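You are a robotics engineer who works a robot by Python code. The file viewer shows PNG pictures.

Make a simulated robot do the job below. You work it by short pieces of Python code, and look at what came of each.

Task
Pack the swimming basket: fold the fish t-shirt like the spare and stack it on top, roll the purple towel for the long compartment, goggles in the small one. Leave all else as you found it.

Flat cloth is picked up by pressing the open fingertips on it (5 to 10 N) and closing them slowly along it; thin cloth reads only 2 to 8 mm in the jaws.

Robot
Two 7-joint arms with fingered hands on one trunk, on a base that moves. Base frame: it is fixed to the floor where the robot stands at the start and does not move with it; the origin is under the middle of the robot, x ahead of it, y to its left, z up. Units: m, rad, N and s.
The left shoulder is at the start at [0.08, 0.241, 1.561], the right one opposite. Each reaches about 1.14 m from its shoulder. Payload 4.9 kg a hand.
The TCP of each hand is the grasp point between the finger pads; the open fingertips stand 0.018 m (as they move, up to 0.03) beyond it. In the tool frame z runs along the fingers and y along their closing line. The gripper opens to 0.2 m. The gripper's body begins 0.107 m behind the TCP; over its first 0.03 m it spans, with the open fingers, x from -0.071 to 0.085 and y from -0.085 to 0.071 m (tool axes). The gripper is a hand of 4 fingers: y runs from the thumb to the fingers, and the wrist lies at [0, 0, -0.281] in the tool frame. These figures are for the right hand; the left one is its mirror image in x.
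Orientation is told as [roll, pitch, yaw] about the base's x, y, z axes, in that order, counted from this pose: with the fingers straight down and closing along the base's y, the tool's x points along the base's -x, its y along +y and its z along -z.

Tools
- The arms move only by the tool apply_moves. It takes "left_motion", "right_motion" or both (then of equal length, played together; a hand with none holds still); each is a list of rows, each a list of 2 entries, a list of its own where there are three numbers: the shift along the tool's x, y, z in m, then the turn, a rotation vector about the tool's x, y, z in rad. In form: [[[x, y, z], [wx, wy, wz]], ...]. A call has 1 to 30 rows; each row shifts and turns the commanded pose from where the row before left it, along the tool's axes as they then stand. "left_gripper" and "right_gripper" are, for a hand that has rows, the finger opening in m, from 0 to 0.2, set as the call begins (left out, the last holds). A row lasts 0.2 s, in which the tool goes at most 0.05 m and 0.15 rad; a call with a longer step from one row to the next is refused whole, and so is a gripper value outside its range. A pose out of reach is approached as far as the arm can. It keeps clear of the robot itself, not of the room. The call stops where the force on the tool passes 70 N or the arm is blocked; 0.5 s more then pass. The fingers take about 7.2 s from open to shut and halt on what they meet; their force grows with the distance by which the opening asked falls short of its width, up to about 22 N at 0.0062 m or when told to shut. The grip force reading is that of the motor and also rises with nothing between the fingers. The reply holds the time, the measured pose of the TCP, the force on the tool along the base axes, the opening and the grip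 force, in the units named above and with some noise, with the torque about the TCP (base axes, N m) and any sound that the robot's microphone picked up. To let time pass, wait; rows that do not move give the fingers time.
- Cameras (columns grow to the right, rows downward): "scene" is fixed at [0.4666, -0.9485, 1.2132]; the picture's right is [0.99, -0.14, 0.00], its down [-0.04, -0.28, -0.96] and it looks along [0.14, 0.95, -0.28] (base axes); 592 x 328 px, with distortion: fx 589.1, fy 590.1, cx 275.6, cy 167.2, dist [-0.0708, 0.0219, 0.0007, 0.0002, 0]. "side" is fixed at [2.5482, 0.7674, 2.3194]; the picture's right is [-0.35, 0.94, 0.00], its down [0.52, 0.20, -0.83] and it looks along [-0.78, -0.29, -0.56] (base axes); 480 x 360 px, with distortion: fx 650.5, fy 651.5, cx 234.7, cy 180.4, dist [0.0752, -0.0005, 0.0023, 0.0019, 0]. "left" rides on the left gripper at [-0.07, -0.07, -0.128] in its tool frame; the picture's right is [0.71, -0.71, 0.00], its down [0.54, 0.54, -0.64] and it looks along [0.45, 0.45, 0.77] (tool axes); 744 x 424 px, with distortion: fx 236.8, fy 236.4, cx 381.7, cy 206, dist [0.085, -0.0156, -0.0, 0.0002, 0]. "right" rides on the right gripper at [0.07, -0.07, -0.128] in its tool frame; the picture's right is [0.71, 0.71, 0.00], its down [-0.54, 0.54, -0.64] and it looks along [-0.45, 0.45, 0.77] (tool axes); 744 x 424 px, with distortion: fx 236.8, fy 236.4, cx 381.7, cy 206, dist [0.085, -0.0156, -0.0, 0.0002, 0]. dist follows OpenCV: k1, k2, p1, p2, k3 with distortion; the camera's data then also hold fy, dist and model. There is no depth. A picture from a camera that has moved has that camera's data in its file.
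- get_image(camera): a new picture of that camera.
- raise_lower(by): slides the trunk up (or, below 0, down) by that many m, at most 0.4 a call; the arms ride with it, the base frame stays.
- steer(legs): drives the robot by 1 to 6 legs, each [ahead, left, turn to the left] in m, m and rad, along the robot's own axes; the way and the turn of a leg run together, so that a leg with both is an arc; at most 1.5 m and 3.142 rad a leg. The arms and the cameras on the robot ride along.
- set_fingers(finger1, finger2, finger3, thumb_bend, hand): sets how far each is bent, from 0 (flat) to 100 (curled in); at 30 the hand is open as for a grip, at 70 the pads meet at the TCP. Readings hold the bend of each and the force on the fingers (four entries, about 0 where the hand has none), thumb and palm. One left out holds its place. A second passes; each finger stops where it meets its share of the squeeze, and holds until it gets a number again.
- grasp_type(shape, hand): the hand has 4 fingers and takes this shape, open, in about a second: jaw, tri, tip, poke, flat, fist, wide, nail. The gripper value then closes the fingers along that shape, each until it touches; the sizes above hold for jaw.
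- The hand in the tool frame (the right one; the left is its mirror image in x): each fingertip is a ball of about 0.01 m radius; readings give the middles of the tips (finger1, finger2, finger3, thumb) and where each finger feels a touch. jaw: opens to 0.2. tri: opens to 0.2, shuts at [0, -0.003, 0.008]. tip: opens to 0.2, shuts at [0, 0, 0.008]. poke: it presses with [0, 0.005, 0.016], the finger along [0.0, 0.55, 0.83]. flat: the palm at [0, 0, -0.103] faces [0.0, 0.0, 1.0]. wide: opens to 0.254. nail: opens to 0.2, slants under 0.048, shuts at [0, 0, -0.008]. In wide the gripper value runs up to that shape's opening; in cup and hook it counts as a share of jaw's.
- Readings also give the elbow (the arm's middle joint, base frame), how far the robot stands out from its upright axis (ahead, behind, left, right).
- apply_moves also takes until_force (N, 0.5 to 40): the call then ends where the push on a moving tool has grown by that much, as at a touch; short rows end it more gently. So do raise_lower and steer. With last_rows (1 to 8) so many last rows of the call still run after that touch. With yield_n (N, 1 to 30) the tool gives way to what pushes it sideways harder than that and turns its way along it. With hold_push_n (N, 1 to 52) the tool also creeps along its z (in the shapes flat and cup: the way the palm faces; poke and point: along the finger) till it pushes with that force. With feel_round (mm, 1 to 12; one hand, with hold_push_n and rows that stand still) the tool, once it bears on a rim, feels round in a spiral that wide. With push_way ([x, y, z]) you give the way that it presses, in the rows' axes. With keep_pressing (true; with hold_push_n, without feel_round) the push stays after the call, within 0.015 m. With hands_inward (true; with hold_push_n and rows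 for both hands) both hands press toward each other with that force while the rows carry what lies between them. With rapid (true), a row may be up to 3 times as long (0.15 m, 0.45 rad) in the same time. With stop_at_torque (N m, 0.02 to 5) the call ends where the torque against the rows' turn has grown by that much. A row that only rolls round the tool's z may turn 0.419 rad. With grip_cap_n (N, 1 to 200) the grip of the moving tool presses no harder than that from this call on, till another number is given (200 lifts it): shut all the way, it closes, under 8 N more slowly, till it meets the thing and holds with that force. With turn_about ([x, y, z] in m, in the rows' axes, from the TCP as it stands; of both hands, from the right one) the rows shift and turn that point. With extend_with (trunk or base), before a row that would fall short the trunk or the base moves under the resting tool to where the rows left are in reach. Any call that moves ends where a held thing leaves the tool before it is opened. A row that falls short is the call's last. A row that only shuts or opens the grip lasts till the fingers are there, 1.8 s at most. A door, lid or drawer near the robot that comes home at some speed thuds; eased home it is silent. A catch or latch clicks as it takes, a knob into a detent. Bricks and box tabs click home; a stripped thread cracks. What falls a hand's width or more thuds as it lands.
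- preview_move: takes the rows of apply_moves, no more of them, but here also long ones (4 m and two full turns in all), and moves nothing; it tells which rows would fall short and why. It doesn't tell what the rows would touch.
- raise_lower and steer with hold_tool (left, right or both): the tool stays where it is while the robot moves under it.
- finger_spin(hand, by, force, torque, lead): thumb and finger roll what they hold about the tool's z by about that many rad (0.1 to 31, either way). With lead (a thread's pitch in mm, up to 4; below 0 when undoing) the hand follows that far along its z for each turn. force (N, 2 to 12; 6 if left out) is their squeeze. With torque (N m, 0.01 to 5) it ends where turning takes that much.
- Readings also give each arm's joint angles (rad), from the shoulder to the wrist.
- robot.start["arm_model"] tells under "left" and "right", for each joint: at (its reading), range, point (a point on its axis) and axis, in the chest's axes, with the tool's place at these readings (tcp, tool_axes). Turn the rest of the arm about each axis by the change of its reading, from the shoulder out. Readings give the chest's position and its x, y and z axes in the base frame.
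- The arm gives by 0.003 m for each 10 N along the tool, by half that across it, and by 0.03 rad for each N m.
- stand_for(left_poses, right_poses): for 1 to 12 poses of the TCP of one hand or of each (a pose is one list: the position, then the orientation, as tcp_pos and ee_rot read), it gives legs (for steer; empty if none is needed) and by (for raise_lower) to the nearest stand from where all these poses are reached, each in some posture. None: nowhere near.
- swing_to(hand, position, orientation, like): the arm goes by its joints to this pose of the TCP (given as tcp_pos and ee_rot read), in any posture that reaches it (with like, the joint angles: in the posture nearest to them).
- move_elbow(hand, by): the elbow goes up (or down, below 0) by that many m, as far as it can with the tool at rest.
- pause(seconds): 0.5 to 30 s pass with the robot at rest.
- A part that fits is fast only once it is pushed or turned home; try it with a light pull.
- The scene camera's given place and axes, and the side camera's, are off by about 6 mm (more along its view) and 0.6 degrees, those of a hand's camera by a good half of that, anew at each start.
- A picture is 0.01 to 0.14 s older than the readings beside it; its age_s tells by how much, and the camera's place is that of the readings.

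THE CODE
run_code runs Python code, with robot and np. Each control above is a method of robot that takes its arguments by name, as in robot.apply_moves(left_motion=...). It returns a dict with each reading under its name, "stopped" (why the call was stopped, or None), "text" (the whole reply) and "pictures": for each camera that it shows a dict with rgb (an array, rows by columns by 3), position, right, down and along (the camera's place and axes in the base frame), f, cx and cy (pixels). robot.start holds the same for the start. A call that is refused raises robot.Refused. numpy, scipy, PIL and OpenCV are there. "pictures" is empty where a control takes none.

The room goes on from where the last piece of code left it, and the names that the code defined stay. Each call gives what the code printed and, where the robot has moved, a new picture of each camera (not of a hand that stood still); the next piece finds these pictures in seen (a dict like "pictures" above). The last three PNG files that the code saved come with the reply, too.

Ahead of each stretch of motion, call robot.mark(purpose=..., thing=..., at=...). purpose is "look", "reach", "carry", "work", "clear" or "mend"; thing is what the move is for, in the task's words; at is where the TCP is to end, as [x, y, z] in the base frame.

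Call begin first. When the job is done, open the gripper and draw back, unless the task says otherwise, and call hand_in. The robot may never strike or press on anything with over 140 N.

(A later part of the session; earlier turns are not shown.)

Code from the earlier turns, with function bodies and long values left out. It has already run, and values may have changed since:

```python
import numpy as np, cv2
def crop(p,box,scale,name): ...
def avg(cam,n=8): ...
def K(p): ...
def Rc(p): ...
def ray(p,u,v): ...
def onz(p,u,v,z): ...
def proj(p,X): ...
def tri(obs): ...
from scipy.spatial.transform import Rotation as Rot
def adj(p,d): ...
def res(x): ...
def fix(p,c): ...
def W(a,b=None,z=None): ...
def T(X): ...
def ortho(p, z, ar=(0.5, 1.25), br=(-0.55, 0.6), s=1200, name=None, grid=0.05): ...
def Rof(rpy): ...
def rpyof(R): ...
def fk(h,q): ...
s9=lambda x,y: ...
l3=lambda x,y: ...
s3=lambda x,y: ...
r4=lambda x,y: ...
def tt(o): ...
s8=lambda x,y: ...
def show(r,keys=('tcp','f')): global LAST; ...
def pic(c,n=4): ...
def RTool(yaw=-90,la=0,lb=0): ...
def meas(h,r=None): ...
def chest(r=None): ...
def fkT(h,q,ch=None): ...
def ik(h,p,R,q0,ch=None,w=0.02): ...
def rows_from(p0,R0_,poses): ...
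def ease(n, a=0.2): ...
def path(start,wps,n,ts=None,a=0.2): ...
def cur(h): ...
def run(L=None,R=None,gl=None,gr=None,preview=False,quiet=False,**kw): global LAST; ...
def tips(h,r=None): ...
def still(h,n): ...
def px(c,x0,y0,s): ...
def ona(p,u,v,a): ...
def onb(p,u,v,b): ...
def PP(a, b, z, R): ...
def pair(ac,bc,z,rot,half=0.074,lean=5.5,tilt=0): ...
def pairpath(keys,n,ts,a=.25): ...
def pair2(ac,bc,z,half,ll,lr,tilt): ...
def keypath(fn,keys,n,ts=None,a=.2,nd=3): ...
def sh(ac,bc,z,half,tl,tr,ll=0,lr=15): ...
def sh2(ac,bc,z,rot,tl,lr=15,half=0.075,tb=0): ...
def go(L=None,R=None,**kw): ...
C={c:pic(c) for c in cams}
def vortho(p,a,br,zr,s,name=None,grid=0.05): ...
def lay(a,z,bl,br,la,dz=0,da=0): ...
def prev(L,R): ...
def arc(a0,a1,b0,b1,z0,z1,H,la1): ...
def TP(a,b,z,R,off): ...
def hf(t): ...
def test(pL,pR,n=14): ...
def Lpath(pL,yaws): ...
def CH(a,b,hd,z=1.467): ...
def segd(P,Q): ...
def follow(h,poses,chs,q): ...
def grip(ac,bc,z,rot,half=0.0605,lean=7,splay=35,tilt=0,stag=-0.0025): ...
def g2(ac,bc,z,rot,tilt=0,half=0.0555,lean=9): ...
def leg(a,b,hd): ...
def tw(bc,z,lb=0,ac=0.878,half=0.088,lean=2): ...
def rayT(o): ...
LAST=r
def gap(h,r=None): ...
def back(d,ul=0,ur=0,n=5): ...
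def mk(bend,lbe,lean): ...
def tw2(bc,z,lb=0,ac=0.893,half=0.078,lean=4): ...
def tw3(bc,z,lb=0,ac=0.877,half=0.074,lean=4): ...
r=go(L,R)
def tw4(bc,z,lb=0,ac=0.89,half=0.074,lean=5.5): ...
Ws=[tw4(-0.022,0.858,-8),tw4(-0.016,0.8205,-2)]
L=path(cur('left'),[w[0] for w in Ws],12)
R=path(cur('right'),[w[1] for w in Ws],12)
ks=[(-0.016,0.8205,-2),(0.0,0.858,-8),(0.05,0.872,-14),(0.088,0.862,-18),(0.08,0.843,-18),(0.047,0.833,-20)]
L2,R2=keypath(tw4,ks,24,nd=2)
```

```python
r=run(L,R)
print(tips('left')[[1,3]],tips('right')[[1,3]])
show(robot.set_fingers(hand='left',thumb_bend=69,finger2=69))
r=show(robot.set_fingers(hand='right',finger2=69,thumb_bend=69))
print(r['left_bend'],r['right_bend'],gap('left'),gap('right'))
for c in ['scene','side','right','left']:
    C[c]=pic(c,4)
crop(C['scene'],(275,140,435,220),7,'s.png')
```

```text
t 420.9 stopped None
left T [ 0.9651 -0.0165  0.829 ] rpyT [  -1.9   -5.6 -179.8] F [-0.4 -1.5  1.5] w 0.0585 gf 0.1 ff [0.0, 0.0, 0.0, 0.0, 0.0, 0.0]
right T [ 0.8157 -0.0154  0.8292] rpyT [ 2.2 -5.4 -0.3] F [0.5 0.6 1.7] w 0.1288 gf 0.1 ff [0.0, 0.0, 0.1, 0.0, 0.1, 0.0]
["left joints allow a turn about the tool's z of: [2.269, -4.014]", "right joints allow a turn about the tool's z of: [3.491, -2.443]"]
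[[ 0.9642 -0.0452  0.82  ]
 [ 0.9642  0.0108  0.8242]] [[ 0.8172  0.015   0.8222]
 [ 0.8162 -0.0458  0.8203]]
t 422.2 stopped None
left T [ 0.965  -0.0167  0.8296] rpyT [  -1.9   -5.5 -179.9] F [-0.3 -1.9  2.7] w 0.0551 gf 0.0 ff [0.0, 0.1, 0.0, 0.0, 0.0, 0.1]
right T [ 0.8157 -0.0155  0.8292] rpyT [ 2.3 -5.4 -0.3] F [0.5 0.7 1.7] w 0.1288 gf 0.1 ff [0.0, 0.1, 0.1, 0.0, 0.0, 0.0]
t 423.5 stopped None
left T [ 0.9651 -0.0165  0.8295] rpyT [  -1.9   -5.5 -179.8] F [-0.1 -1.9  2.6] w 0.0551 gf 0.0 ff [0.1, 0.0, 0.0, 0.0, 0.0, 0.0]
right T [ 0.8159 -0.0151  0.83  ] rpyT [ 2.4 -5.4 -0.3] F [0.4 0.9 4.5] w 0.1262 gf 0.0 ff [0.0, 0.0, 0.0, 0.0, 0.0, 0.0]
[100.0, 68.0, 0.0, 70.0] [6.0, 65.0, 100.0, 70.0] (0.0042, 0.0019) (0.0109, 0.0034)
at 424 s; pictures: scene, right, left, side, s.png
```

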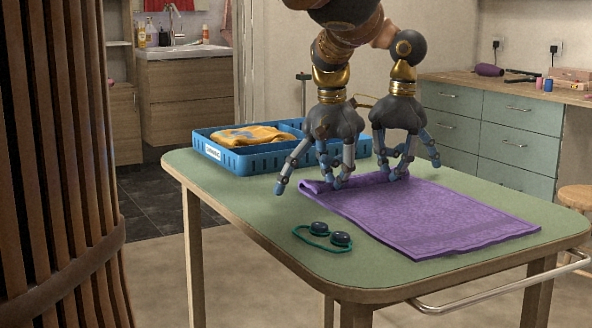

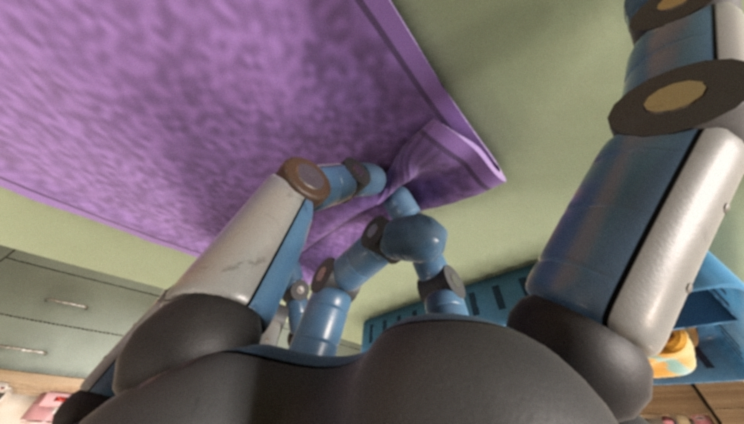

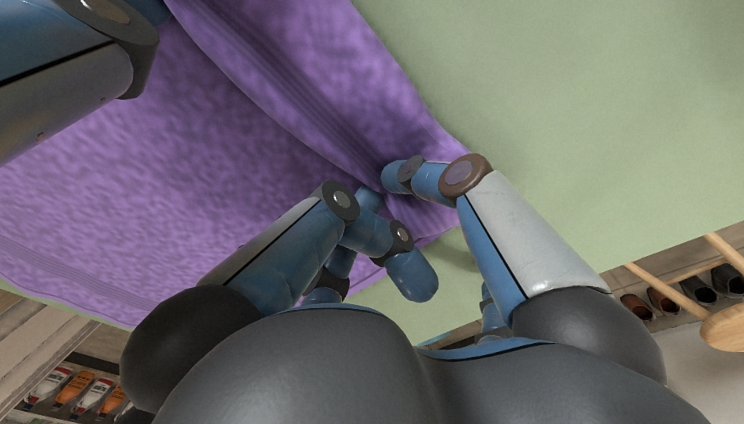

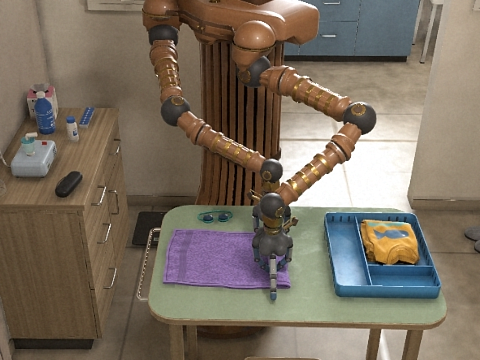

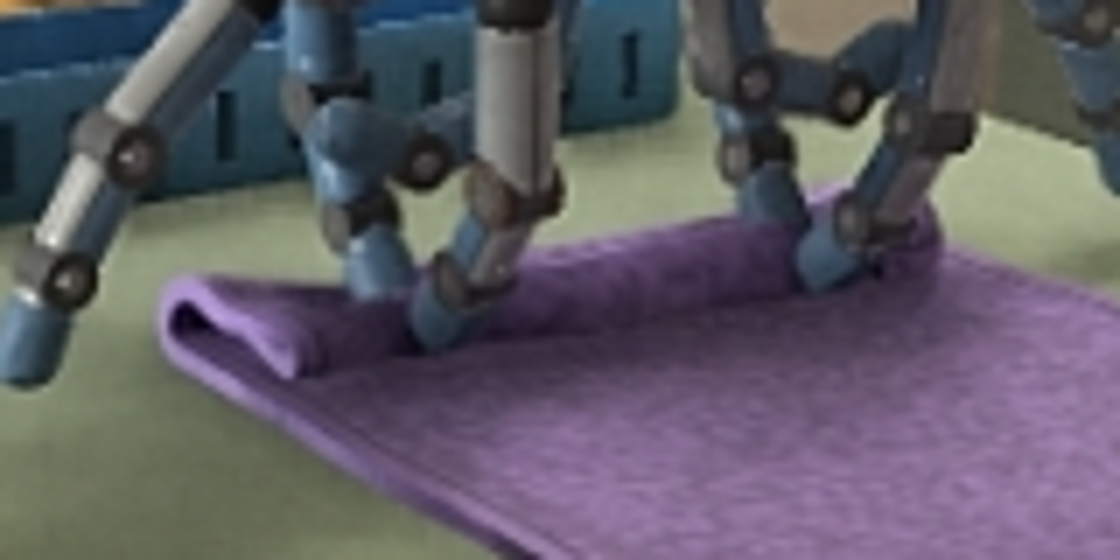

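```python
for c in ['scene','right','left']:
    C[c]=pic(c,10)
crop(C['right'],(310,110,470,270),6,'r.png')
crop(C['left'],(310,120,470,280),6,'l.png')
crop(C['scene'],(310,160,415,200),11,'s.png')
```

```text
at 424 s; pictures: r.png, l.png, s.png
```

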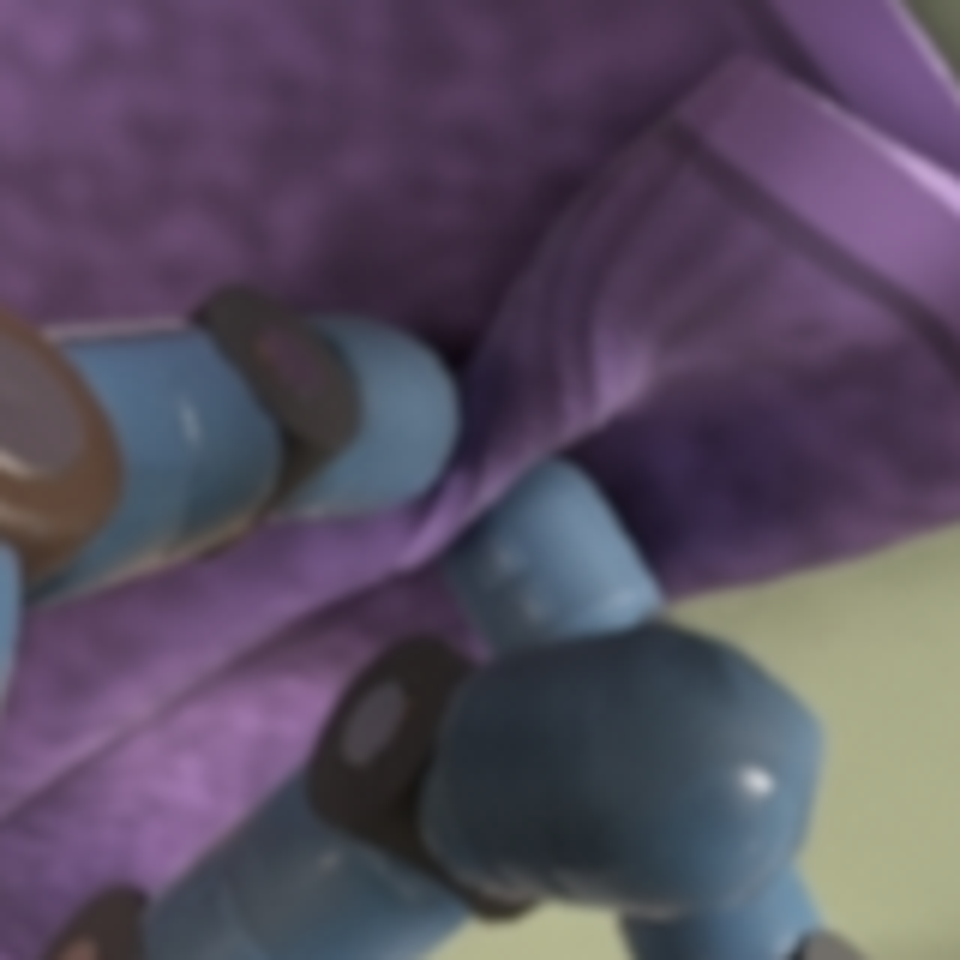

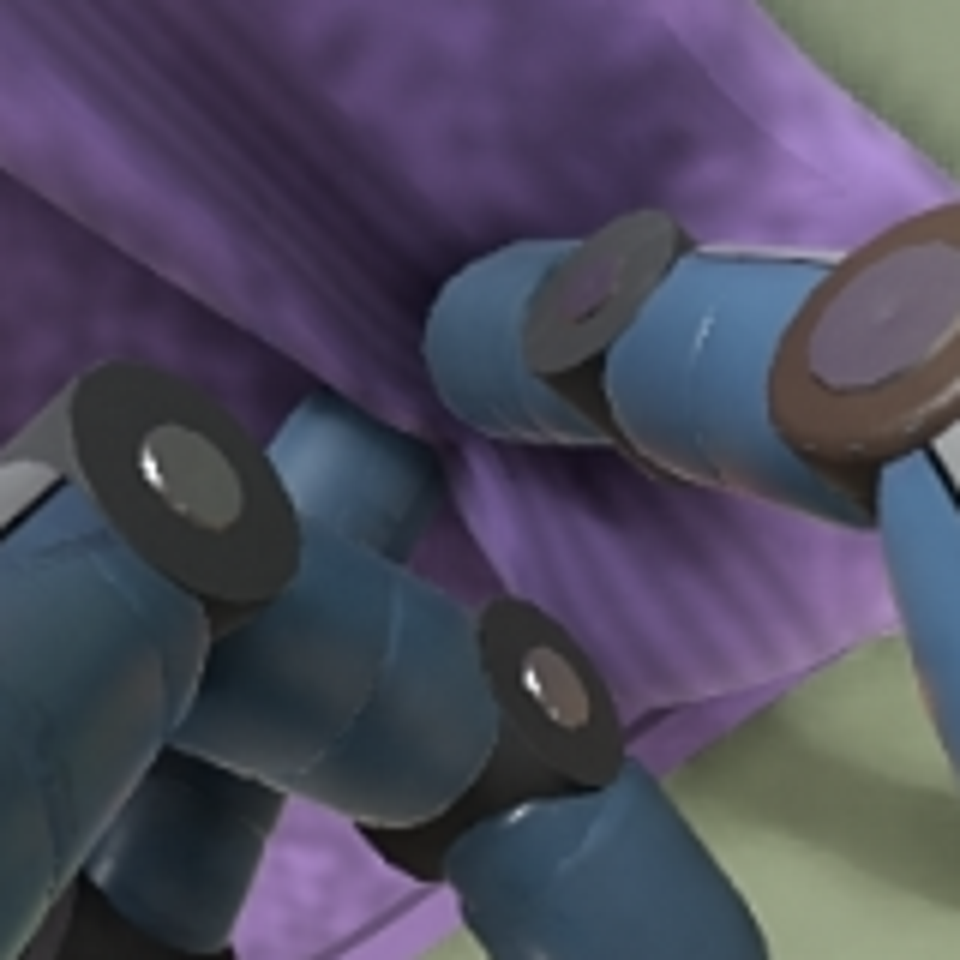

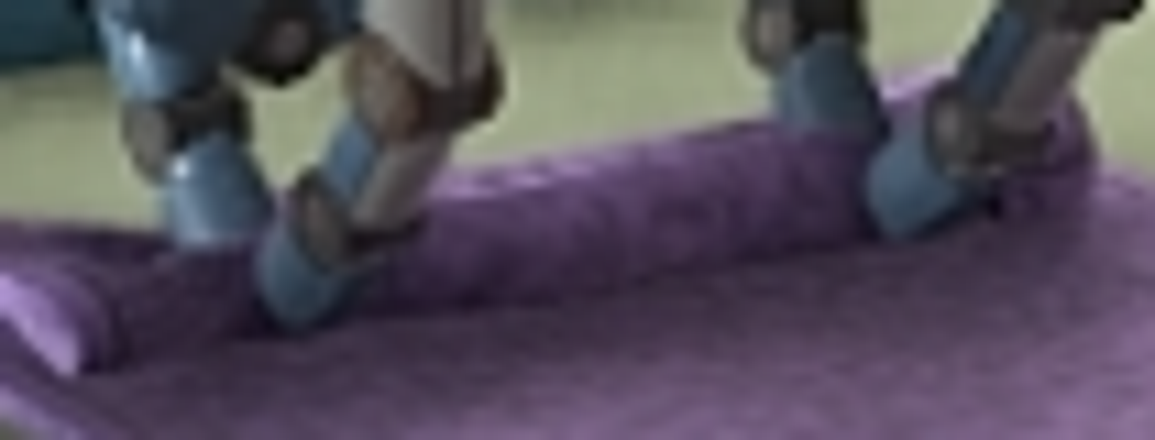

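```python
show(robot.set_fingers(hand='left',thumb_bend=72,finger2=72))
r=show(robot.set_fingers(hand='right',finger2=73,thumb_bend=72))
print(r['left_bend'],r['right_bend'],gap('left'),gap('right'))
r=run(L2[:8],R2[:8])
print(r['left_bend'],r['right_bend'],gap('left'),gap('right'))
for c in ['scene','side']:
    C[c]=pic(c,4)
crop(C['scene'],(275,130,435,210),7,'s.png')
```

```text
t 424.6 stopped None
left T [ 0.9651 -0.0165  0.8296] rpyT [  -1.9   -5.5 -179.8] F [-0.3 -1.7  2.9] w 0.0551 gf 0.1 ff [0.0, 0.0, 0.0, 0.0, 0.0, 0.1]
right T [ 0.8159 -0.0151  0.8293] rpyT [ 2.3 -5.4 -0.3] F [0.7 1.8 3.7] w 0.1258 gf 0.1 ff [0.0, 0.0, 0.0, 0.0, 0.0, 0.1]
t 425.5 stopped None
left T [ 0.9651 -0.0165  0.8297] rpyT [  -1.9   -5.5 -179.8] F [-0.4 -1.7  2.9] w 0.0555 gf 0.0 ff [0.0, 0.1, 0.1, 0.1, 0.0, 0.0]
right T [ 0.8159 -0.0154  0.8292] rpyT [ 2.3 -5.4 -0.3] F [0.7 1.2 3.7] w 0.1258 gf 0.0 ff [0.0, 0.1, 0.1, 0.1, 0.0, 0.1]
[100.0, 68.0, 0.0, 70.0] [6.0, 67.0, 100.0, 70.0] (0.0031, 0.0023) (0.0026, 0.0035)
t 427.7 stopped None
left T [0.9649 0.0087 0.8716] rpyT [  -9.7   -5.4 -179.1] F [ 0.5 -2.1 -0.3] w 0.0551 gf 0.1 ff [0.0, 0.1, 0.1, 0.1, 0.1, 0.0]
right T [0.8162 0.0097 0.8719] rpyT [ 9.6 -5.6 -0.9] F [ 0.3 -0.9  0.9] w 0.1258 gf 0.1 ff [0.0, 0.0, 0.0, 0.0, 0.0, 0.0]
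["left joints allow a turn about the tool's z of: [2.443, -3.84]", "right joints allow a turn about the tool's z of: [3.491, -2.618]"]
[100.0, 68.0, 0.0, 71.0] [6.0, 67.0, 100.0, 70.0] (-0.0001, 0.0027) (0.0013, 0.0031)
at 428 s; pictures: scene, right, left, side, s.png
```

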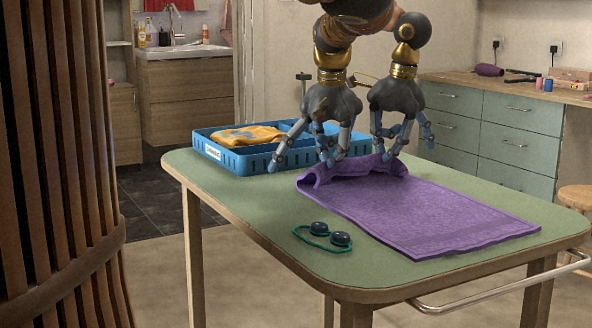

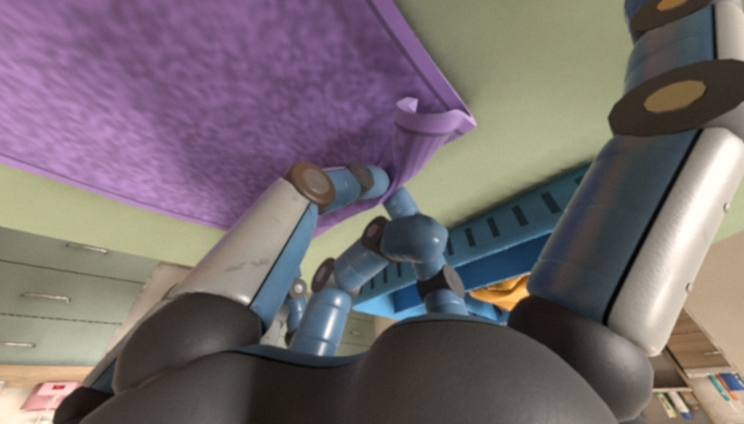

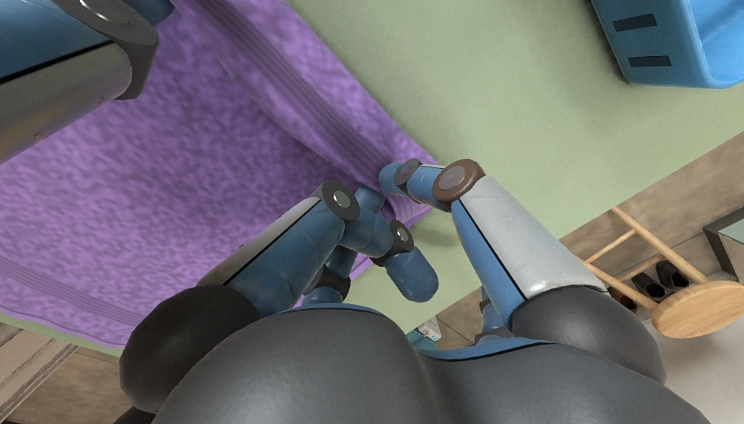

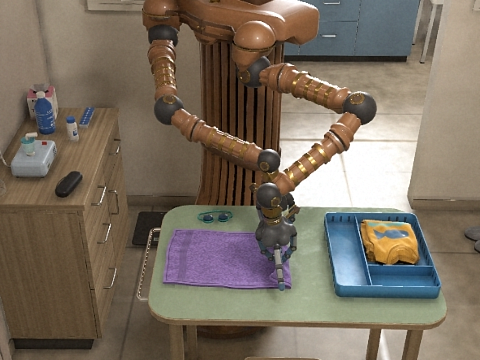

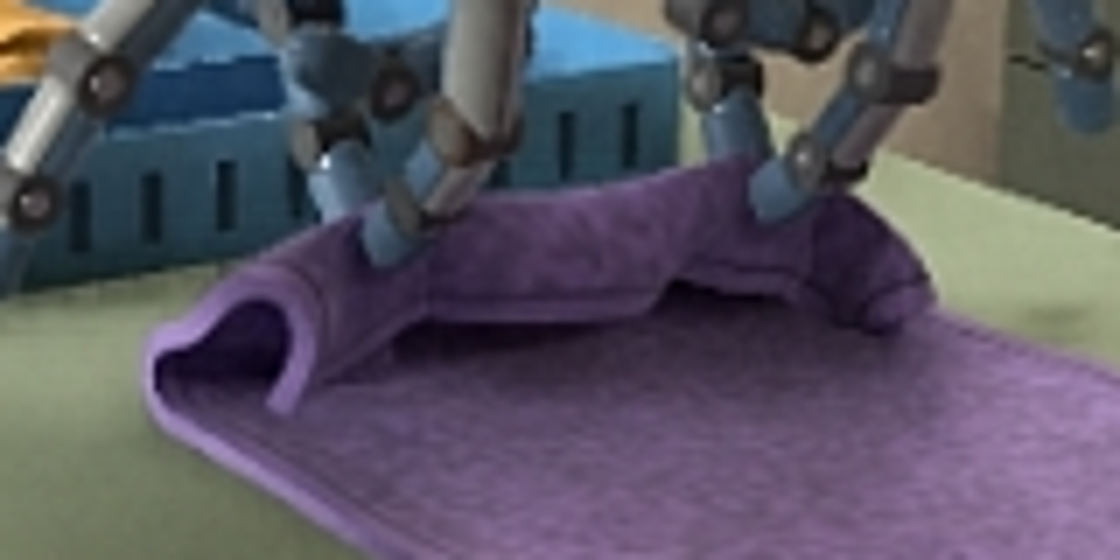

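```python
robot.mark(purpose='work',thing='purple towel',at=list(W(0.89,0.037,0.842)))
p,R_=cur('left');q=p+R_[:,2]*0.008;print(q)
ks=[(q[1],q[2],-9.7),(0.045,0.877,-13),(0.074,0.864,-17),(0.069,0.846,-19),(0.04,0.835,-22)]
L,R=keypath(tw4,ks,20,nd=2)
r=run(L,R)
print(r['left_bend'],r['right_bend'],gap('left'),gap('right'))
for c in ['scene','side','right','left']:
    C[c]=pic(c,6)
crop(C['scene'],(275,130,435,210),7,'s.png')
vortho(C['side'],1.04,(-0.06,0.12),(0.78,0.88),5000,'v.png',grid=0.02)
vortho(C['scene'],0.757,(-0.06,0.12),(0.78,0.88),5000,'v2.png',grid=0.02)
```

```text
[0.964  0.0102 0.8636]
t 432.1 stopped None
left T [0.9647 0.0373 0.8423] rpyT [ -21.7   -4.9 -177.8] F [ 0.4 -0.4 -1.8] w 0.0555 gf 0.0 ff [0.0, 0.0, 0.1, 0.1, 0.0, 0.1]
right T [0.8162 0.0381 0.8419] rpyT [22.1 -5.2 -2.2] F [0.9 2.4 0.8] w 0.1258 gf 0.0 ff [0.0, 0.0, 0.0, 0.0, 0.1, 0.0]
["left joints allow a turn about the tool's z of: [2.618, -3.665]", "right joints allow a turn about the tool's z of: [3.491, -2.443]"]
[100.0, 68.0, 0.0, 71.0] [6.0, 67.0, 100.0, 70.0] (0.0014, 0.002) (0.0017, 0.0038)
at 432 s; pictures: scene, right, left, side, s.png, v.png, v2.png
```

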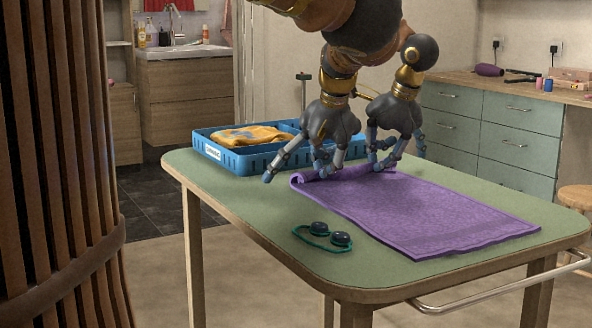

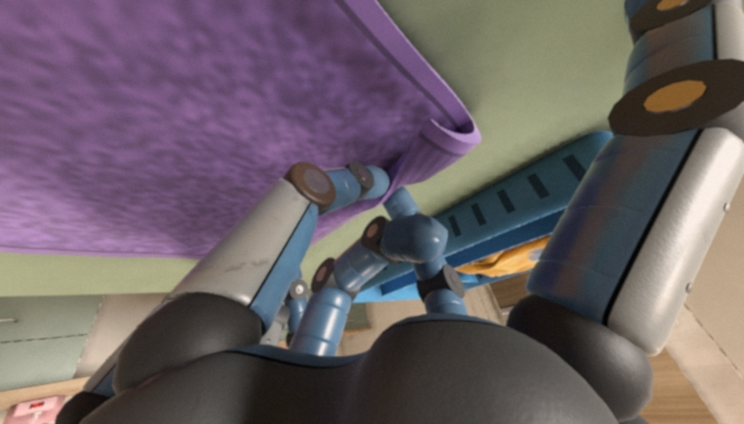

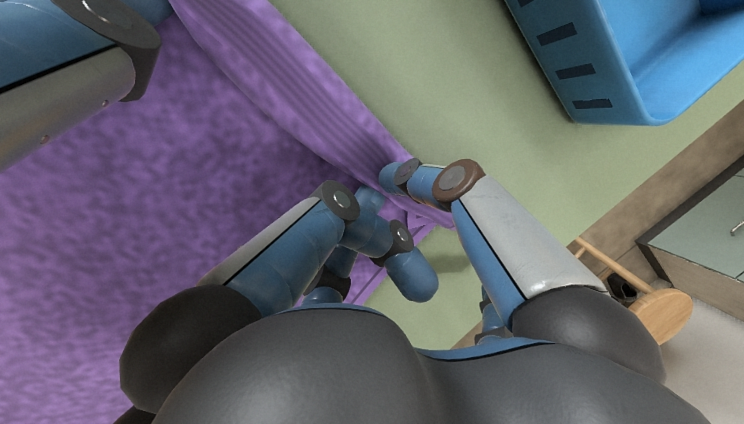

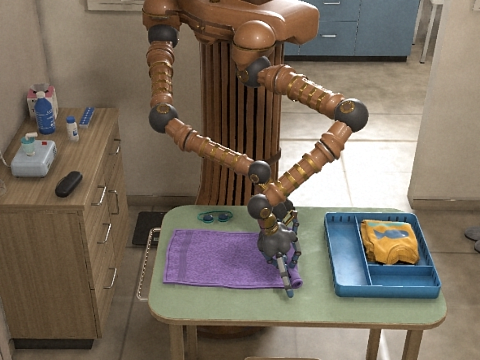

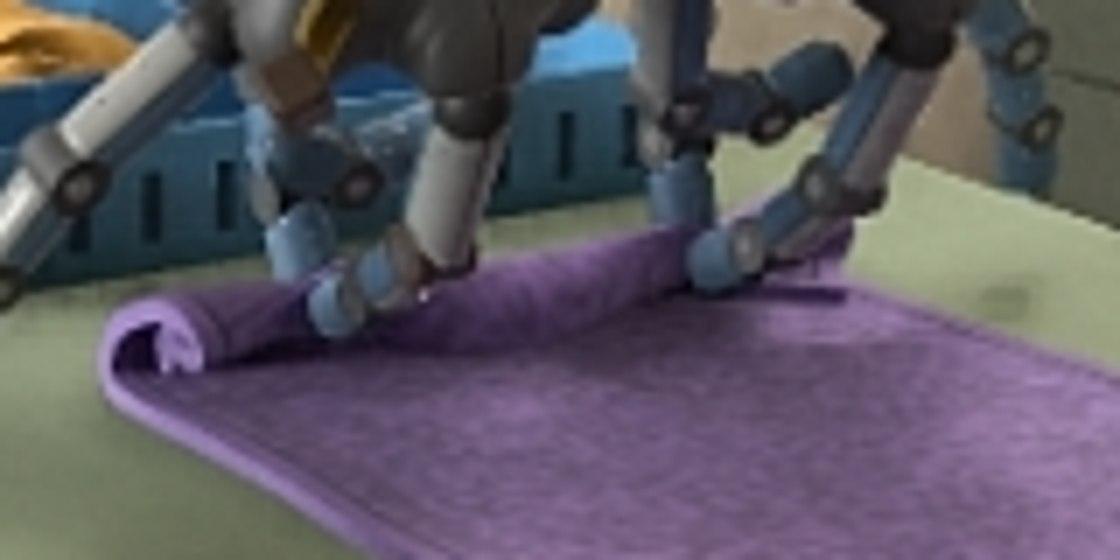

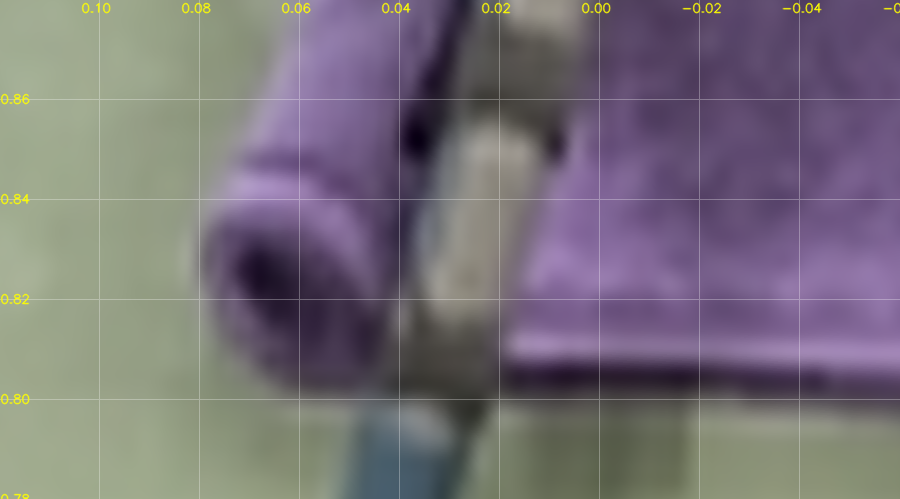

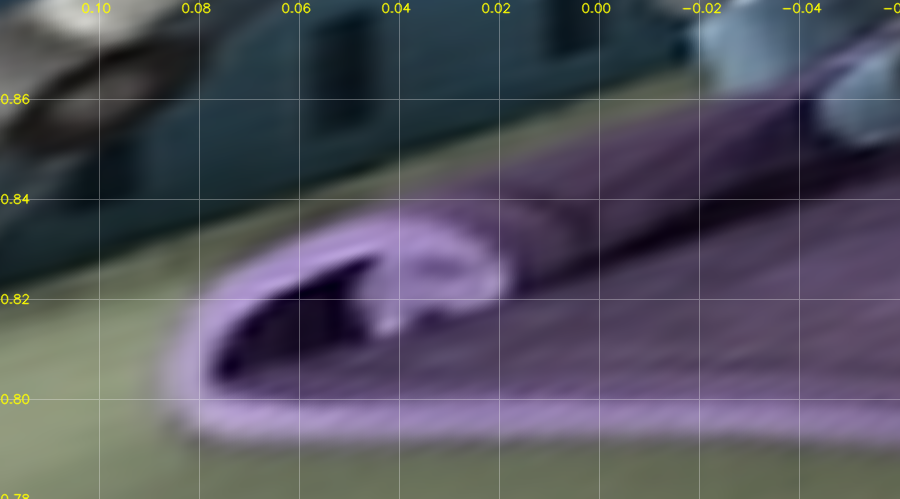

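```python
robot.mark(purpose='work',thing='purple towel',at=list(W(0.89,-0.01,0.84)))
show(robot.set_fingers(hand='left',thumb_bend=69,finger2=56))
r=show(robot.set_fingers(hand='right',finger2=67,thumb_bend=56))
print(r['left_bend'],r['right_bend'],r['left_fingertips'],r['right_fingertips'])
print(tips('left')[[1,3]],tips('right')[[1,3]])
for c in ['scene','side','right','left']:
    C[c]=pic(c,6)
crop(C['scene'],(275,130,435,210),7,'s.png')
vortho(C['side'],1.04,(-0.06,0.12),(0.78,0.88),5000,'v.png',grid=0.02)
ortho(C['left'],0.83,(0.76,1.08),(-0.04,0.14),2800,'o2.png',grid=0.02)
```

```text
t 433.4 stopped None
left T [0.9648 0.0372 0.8423] rpyT [ -21.7   -4.9 -177.8] F [ 0.5 -0.5 -1.8] w 0.0536 gf 0.1 ff [0.0, 0.1, 0.0, 0.0, 0.0, 0.0]
right T [0.8162 0.0382 0.8422] rpyT [22.2 -5.2 -2.2] F [0.9 2.3 0.7] w 0.1258 gf 0.1 ff [0.0, 0.1, 0.0, 0.0, 0.0, 0.0]
t 434.7 stopped None
left T [0.9647 0.0373 0.8423] rpyT [ -21.7   -4.9 -177.8] F [ 0.4 -0.4 -1.8] w 0.0536 gf 0.1 ff [0.1, 0.0, 0.1, 0.1, 0.0, 0.1]
right T [0.8162 0.0382 0.842 ] rpyT [22.2 -5.1 -2.2] F [1.  2.3 0.4] w 0.1322 gf 0.0 ff [0.0, 0.0, 0.1, 0.0, 0.1, 0.1]
[100.0, 56.0, 0.0, 71.0] [6.0, 67.0, 100.0, 57.0] [[0.0251, -0.0003, -0.057], [0.0003, 0.0452, 0.0077], [0.1398, 0.0003, -0.0099], [-0.0003, -0.0097, 0.0063]] [[0.1397, 0.0008, -0.0099], [0.0, 0.0174, 0.0082], [0.0256, -0.0003, -0.0575], [-0.0007, -0.0442, 0.0087]]
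[[ 0.9644 -0.0019  0.8185]
 [ 0.9638  0.0486  0.8401]] [[0.8171 0.0574 0.841 ]
 [0.8177 0.0005 0.8174]]
at 435 s; pictures: scene, right, side, s.png, v.png, o2.png
```

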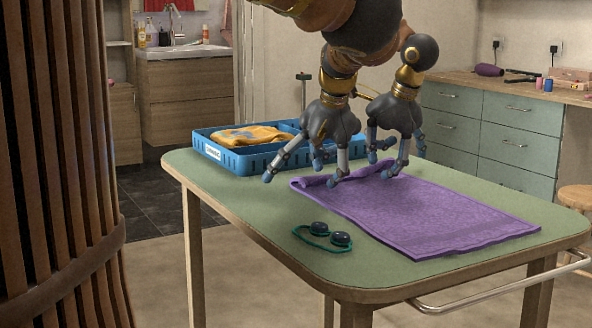

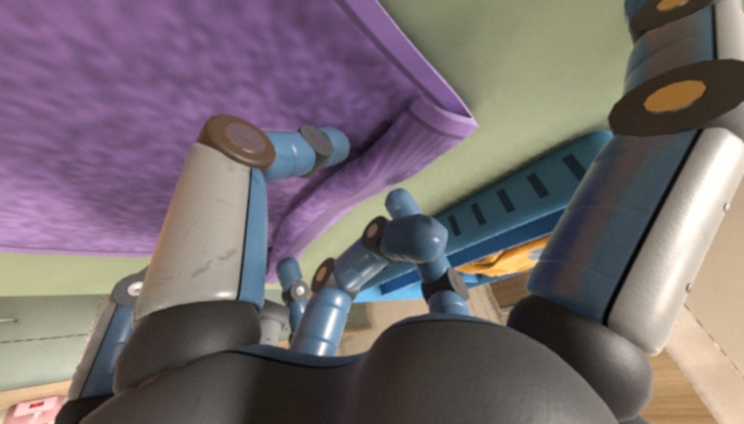

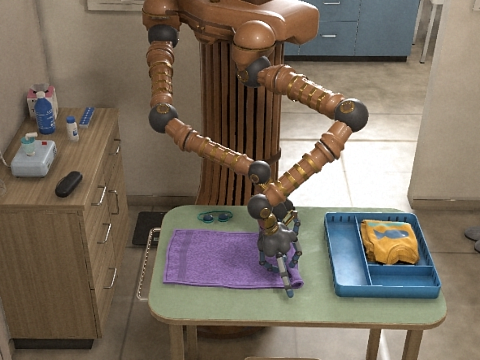

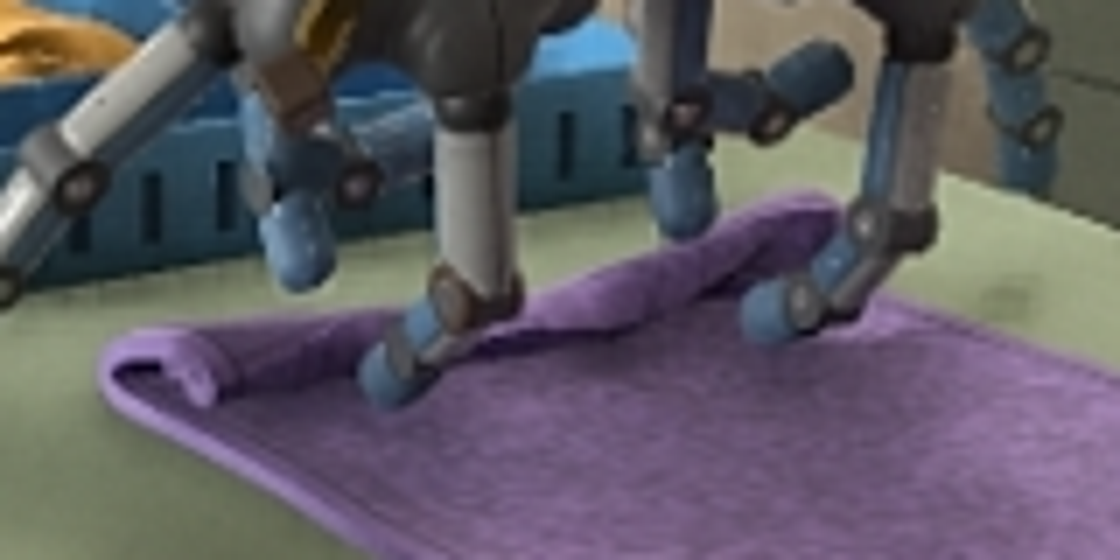

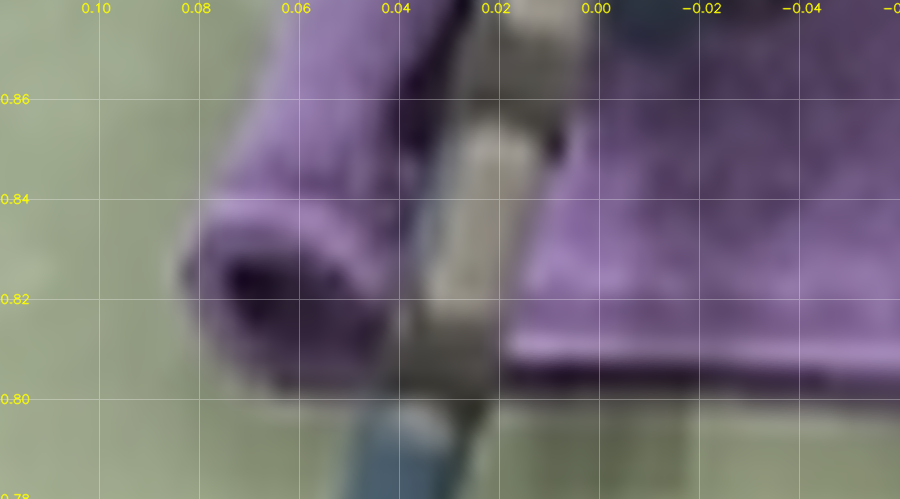

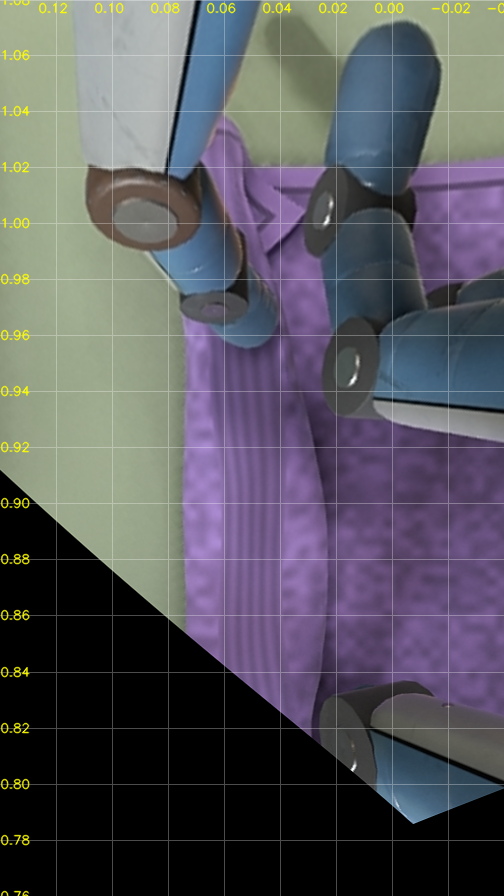

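```python
S=px('scene',275,130,7)
for q in [(150,330),(230,324),(300,317),(380,311),(560,290),(620,265),(700,232),(790,195)]:
    print(q,[onb(*S(*q),b).round(3) for b in(0.04,0.06)])
for q in [(215,402),(300,385),(490,345),(610,331),(680,300)]:
    print('bottom',q,T(onz(*S(*q),0.812)).round(3))
ortho(C['right'],0.82,(0.72,1.0),(-0.04,0.14),2800,'o.png',grid=0.02)
```

```text
(150, 330) [array([0.75 , 0.04 , 0.829]), array([0.761, 0.06 , 0.822])]
(230, 324) [array([0.78 , 0.04 , 0.827]), array([0.791, 0.06 , 0.82 ])]
(300, 317) [array([0.806, 0.04 , 0.825]), array([0.818, 0.06 , 0.818])]
(380, 311) [array([0.837, 0.04 , 0.823]), array([0.849, 0.06 , 0.816])]
(560, 290) [array([0.908, 0.04 , 0.82 ]), array([0.922, 0.06 , 0.812])]
(620, 265) [array([0.932, 0.04 , 0.825]), array([0.947, 0.06 , 0.818])]
(700, 232) [array([0.966, 0.04 , 0.832]), array([0.981, 0.06 , 0.825])]
(790, 195) [array([1.004, 0.04 , 0.84 ]), array([1.02 , 0.06 , 0.833])]
bottom (215, 402) [0.757 0.011 0.812]
bottom (300, 385) [0.79  0.013 0.812]
bottom (490, 345) [0.867 0.02  0.812]
bottom (610, 331) [0.91  0.014 0.812]
bottom (680, 300) [0.952 0.032 0.812]
at 435 s; pictures: o.png
```

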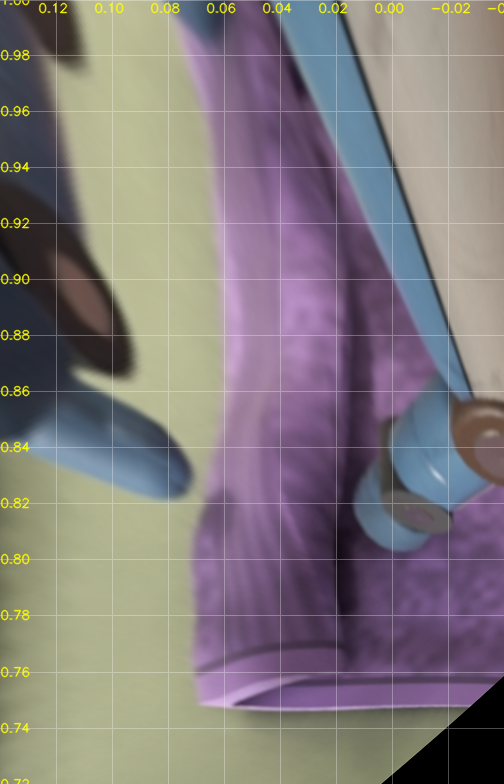

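```python
def st(bt,z,lb=0,ac=0.89,half=0.074,lean=5.5):
    X=Rot.from_euler('x',-lb,degrees=True).as_matrix()
    return TP(ac+half,bt,z,X@RTool(180,lean),LAST['left_fingertips'][3]),TP(ac-half,bt,z,X@RTool(0,-lean),LAST['right_fingertips'][1])
robot.mark(purpose='work',thing='purple towel',at=list(W(0.89,0.0,0.834)))
Ws=[st(0.068,0.839,-8),st(0.070,0.8265,-4),st(0.058,0.8235,-2),st(0.018,0.8255,0)]
ts=np.cumsum([0.035,0.022,0.018,0.05])
L=path(cur('left'),[w[0] for w in Ws],20,ts=ts,a=0.15);R=path(cur('right'),[w[1] for w in Ws],20,ts=ts,a=0.15)
prev(L,R)
r=go(L,R)
print(tips('left')[[1,3]],tips('right')[[1,3]])
for c in ['scene','side','right','left']:
    C[c]=pic(c,6)
crop(C['scene'],(275,130,435,210),7,'s.png')
ortho(C['right'],0.82,(0.72,1.0),(-0.08,0.10),2800,'o.png',grid=0.02)
ortho(C['left'],0.82,(0.76,1.08),(-0.08,0.10),2800,'o2.png',grid=0.02)
```

```text
left_motion 20 max step 0.006 0.051
right_motion 20 max step 0.006 0.051
every row is in reach
left fingertips at the last pose, as now bent (base frame): [[0.94, 0.331, 0.886], [0.924, 0.278, 0.824], [1.043, 0.367, 0.829], [0.907, 0.33, 0.826]]
right fingertips at the last pose, as now bent (base frame): [[0.639, 0.221, 0.83], [0.766, 0.283, 0.825], [0.742, 0.256, 0.888], [0.786, 0.225, 0.825]]
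t 439.0 stopped None
left T [0.9649 0.0084 0.832 ] rpyT [  -0.2   -5.3 -179.9] F [-1.4 -0.4  0. ] w 0.0536 gf 0.1 ff [0.0, 0.1, 0.0, 0.0, 0.0, 0.0]
right T [0.8161 0.0018 0.8337] rpyT [-0.3 -5.6  0.2] F [0.9 1.1 1.1] w 0.1326 gf 0.0 ff [0.0, 0.0, 0.0, 0.0, 0.0, 0.1]
["left joints allow a turn about the tool's z of: [2.269, -3.665]", "right joints allow a turn about the tool's z of: [3.491, -2.443]"]
[[ 0.9646 -0.0368  0.8242]
 [ 0.964   0.0181  0.8258]] [[ 0.8168  0.0192  0.8255]
 [ 0.8165 -0.0421  0.8265]]
at 439 s; pictures: scene, right, left, side, s.png, o.png, o2.png
```

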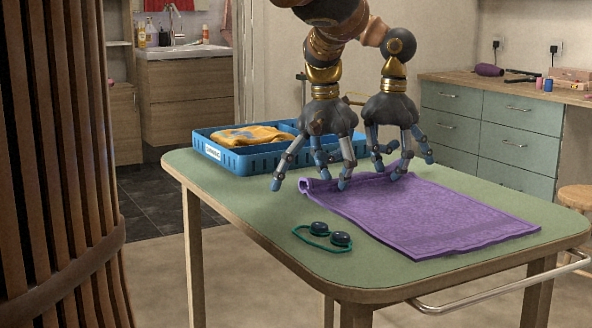

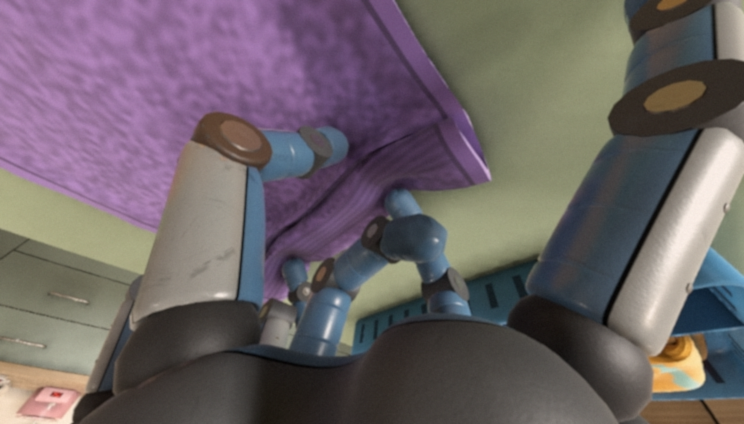

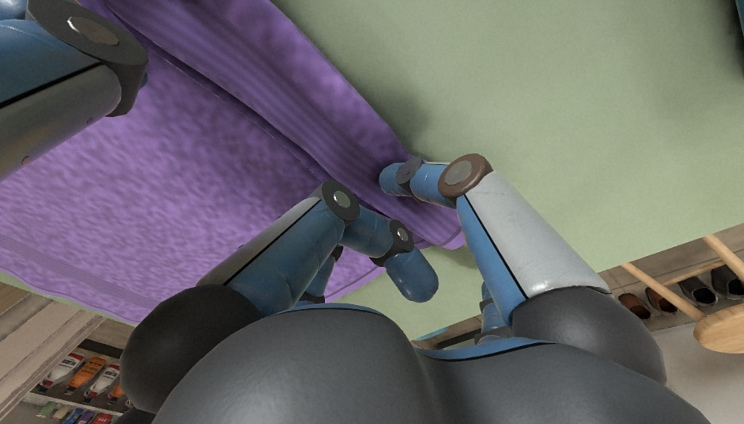

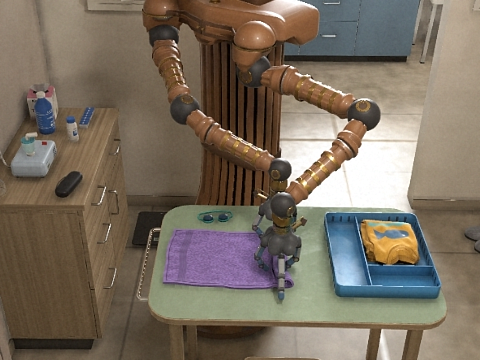

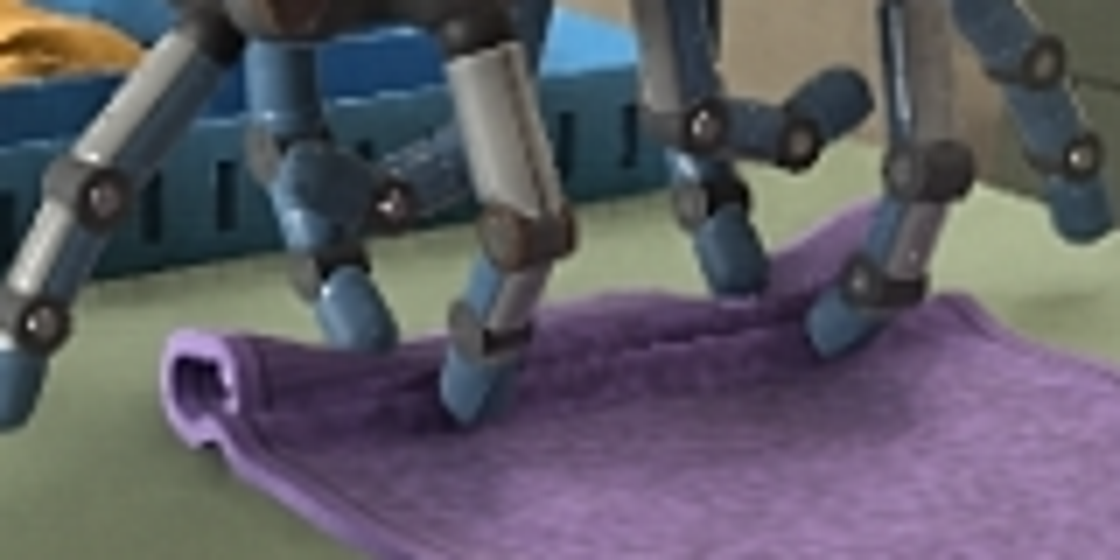

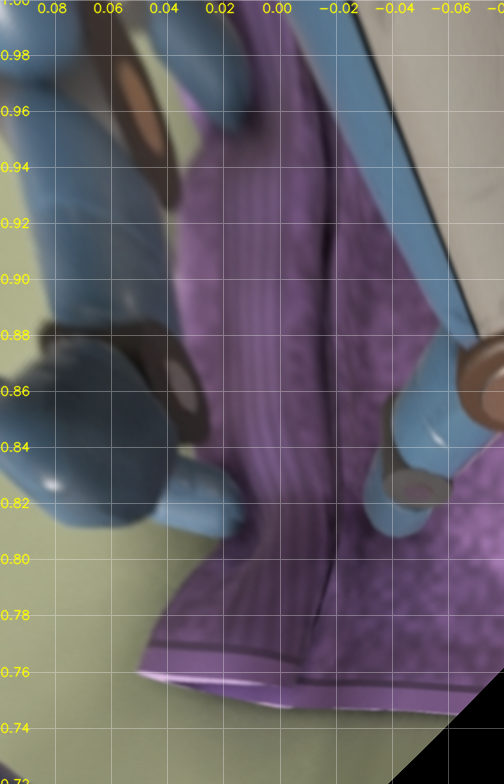

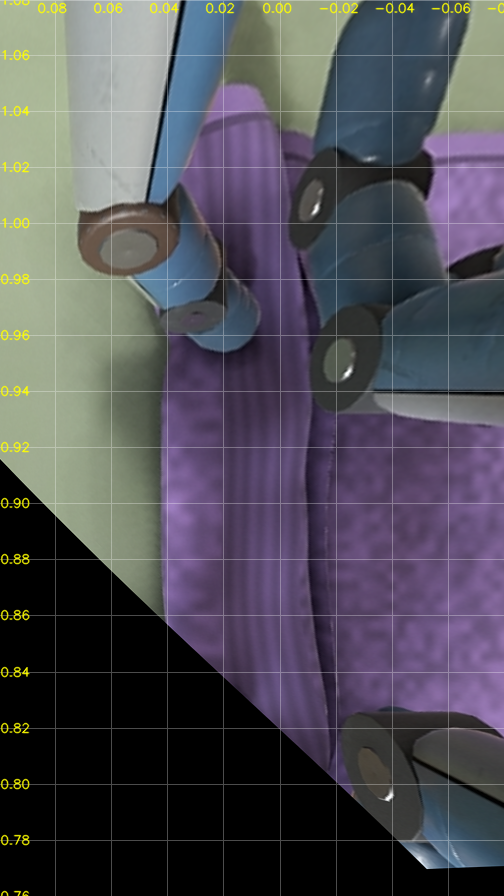

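```python
for c in ['scene','side','right','left']:
    C[c]=pic(c,10)
crop(C['left'],(130,0,420,230),4,'l.png')
crop(C['right'],(250,60,510,290),4,'r.png')
crop(C['scene'],(290,155,425,210),9,'s.png')
```

```text
at 439 s; pictures: l.png, r.png, s.png
```

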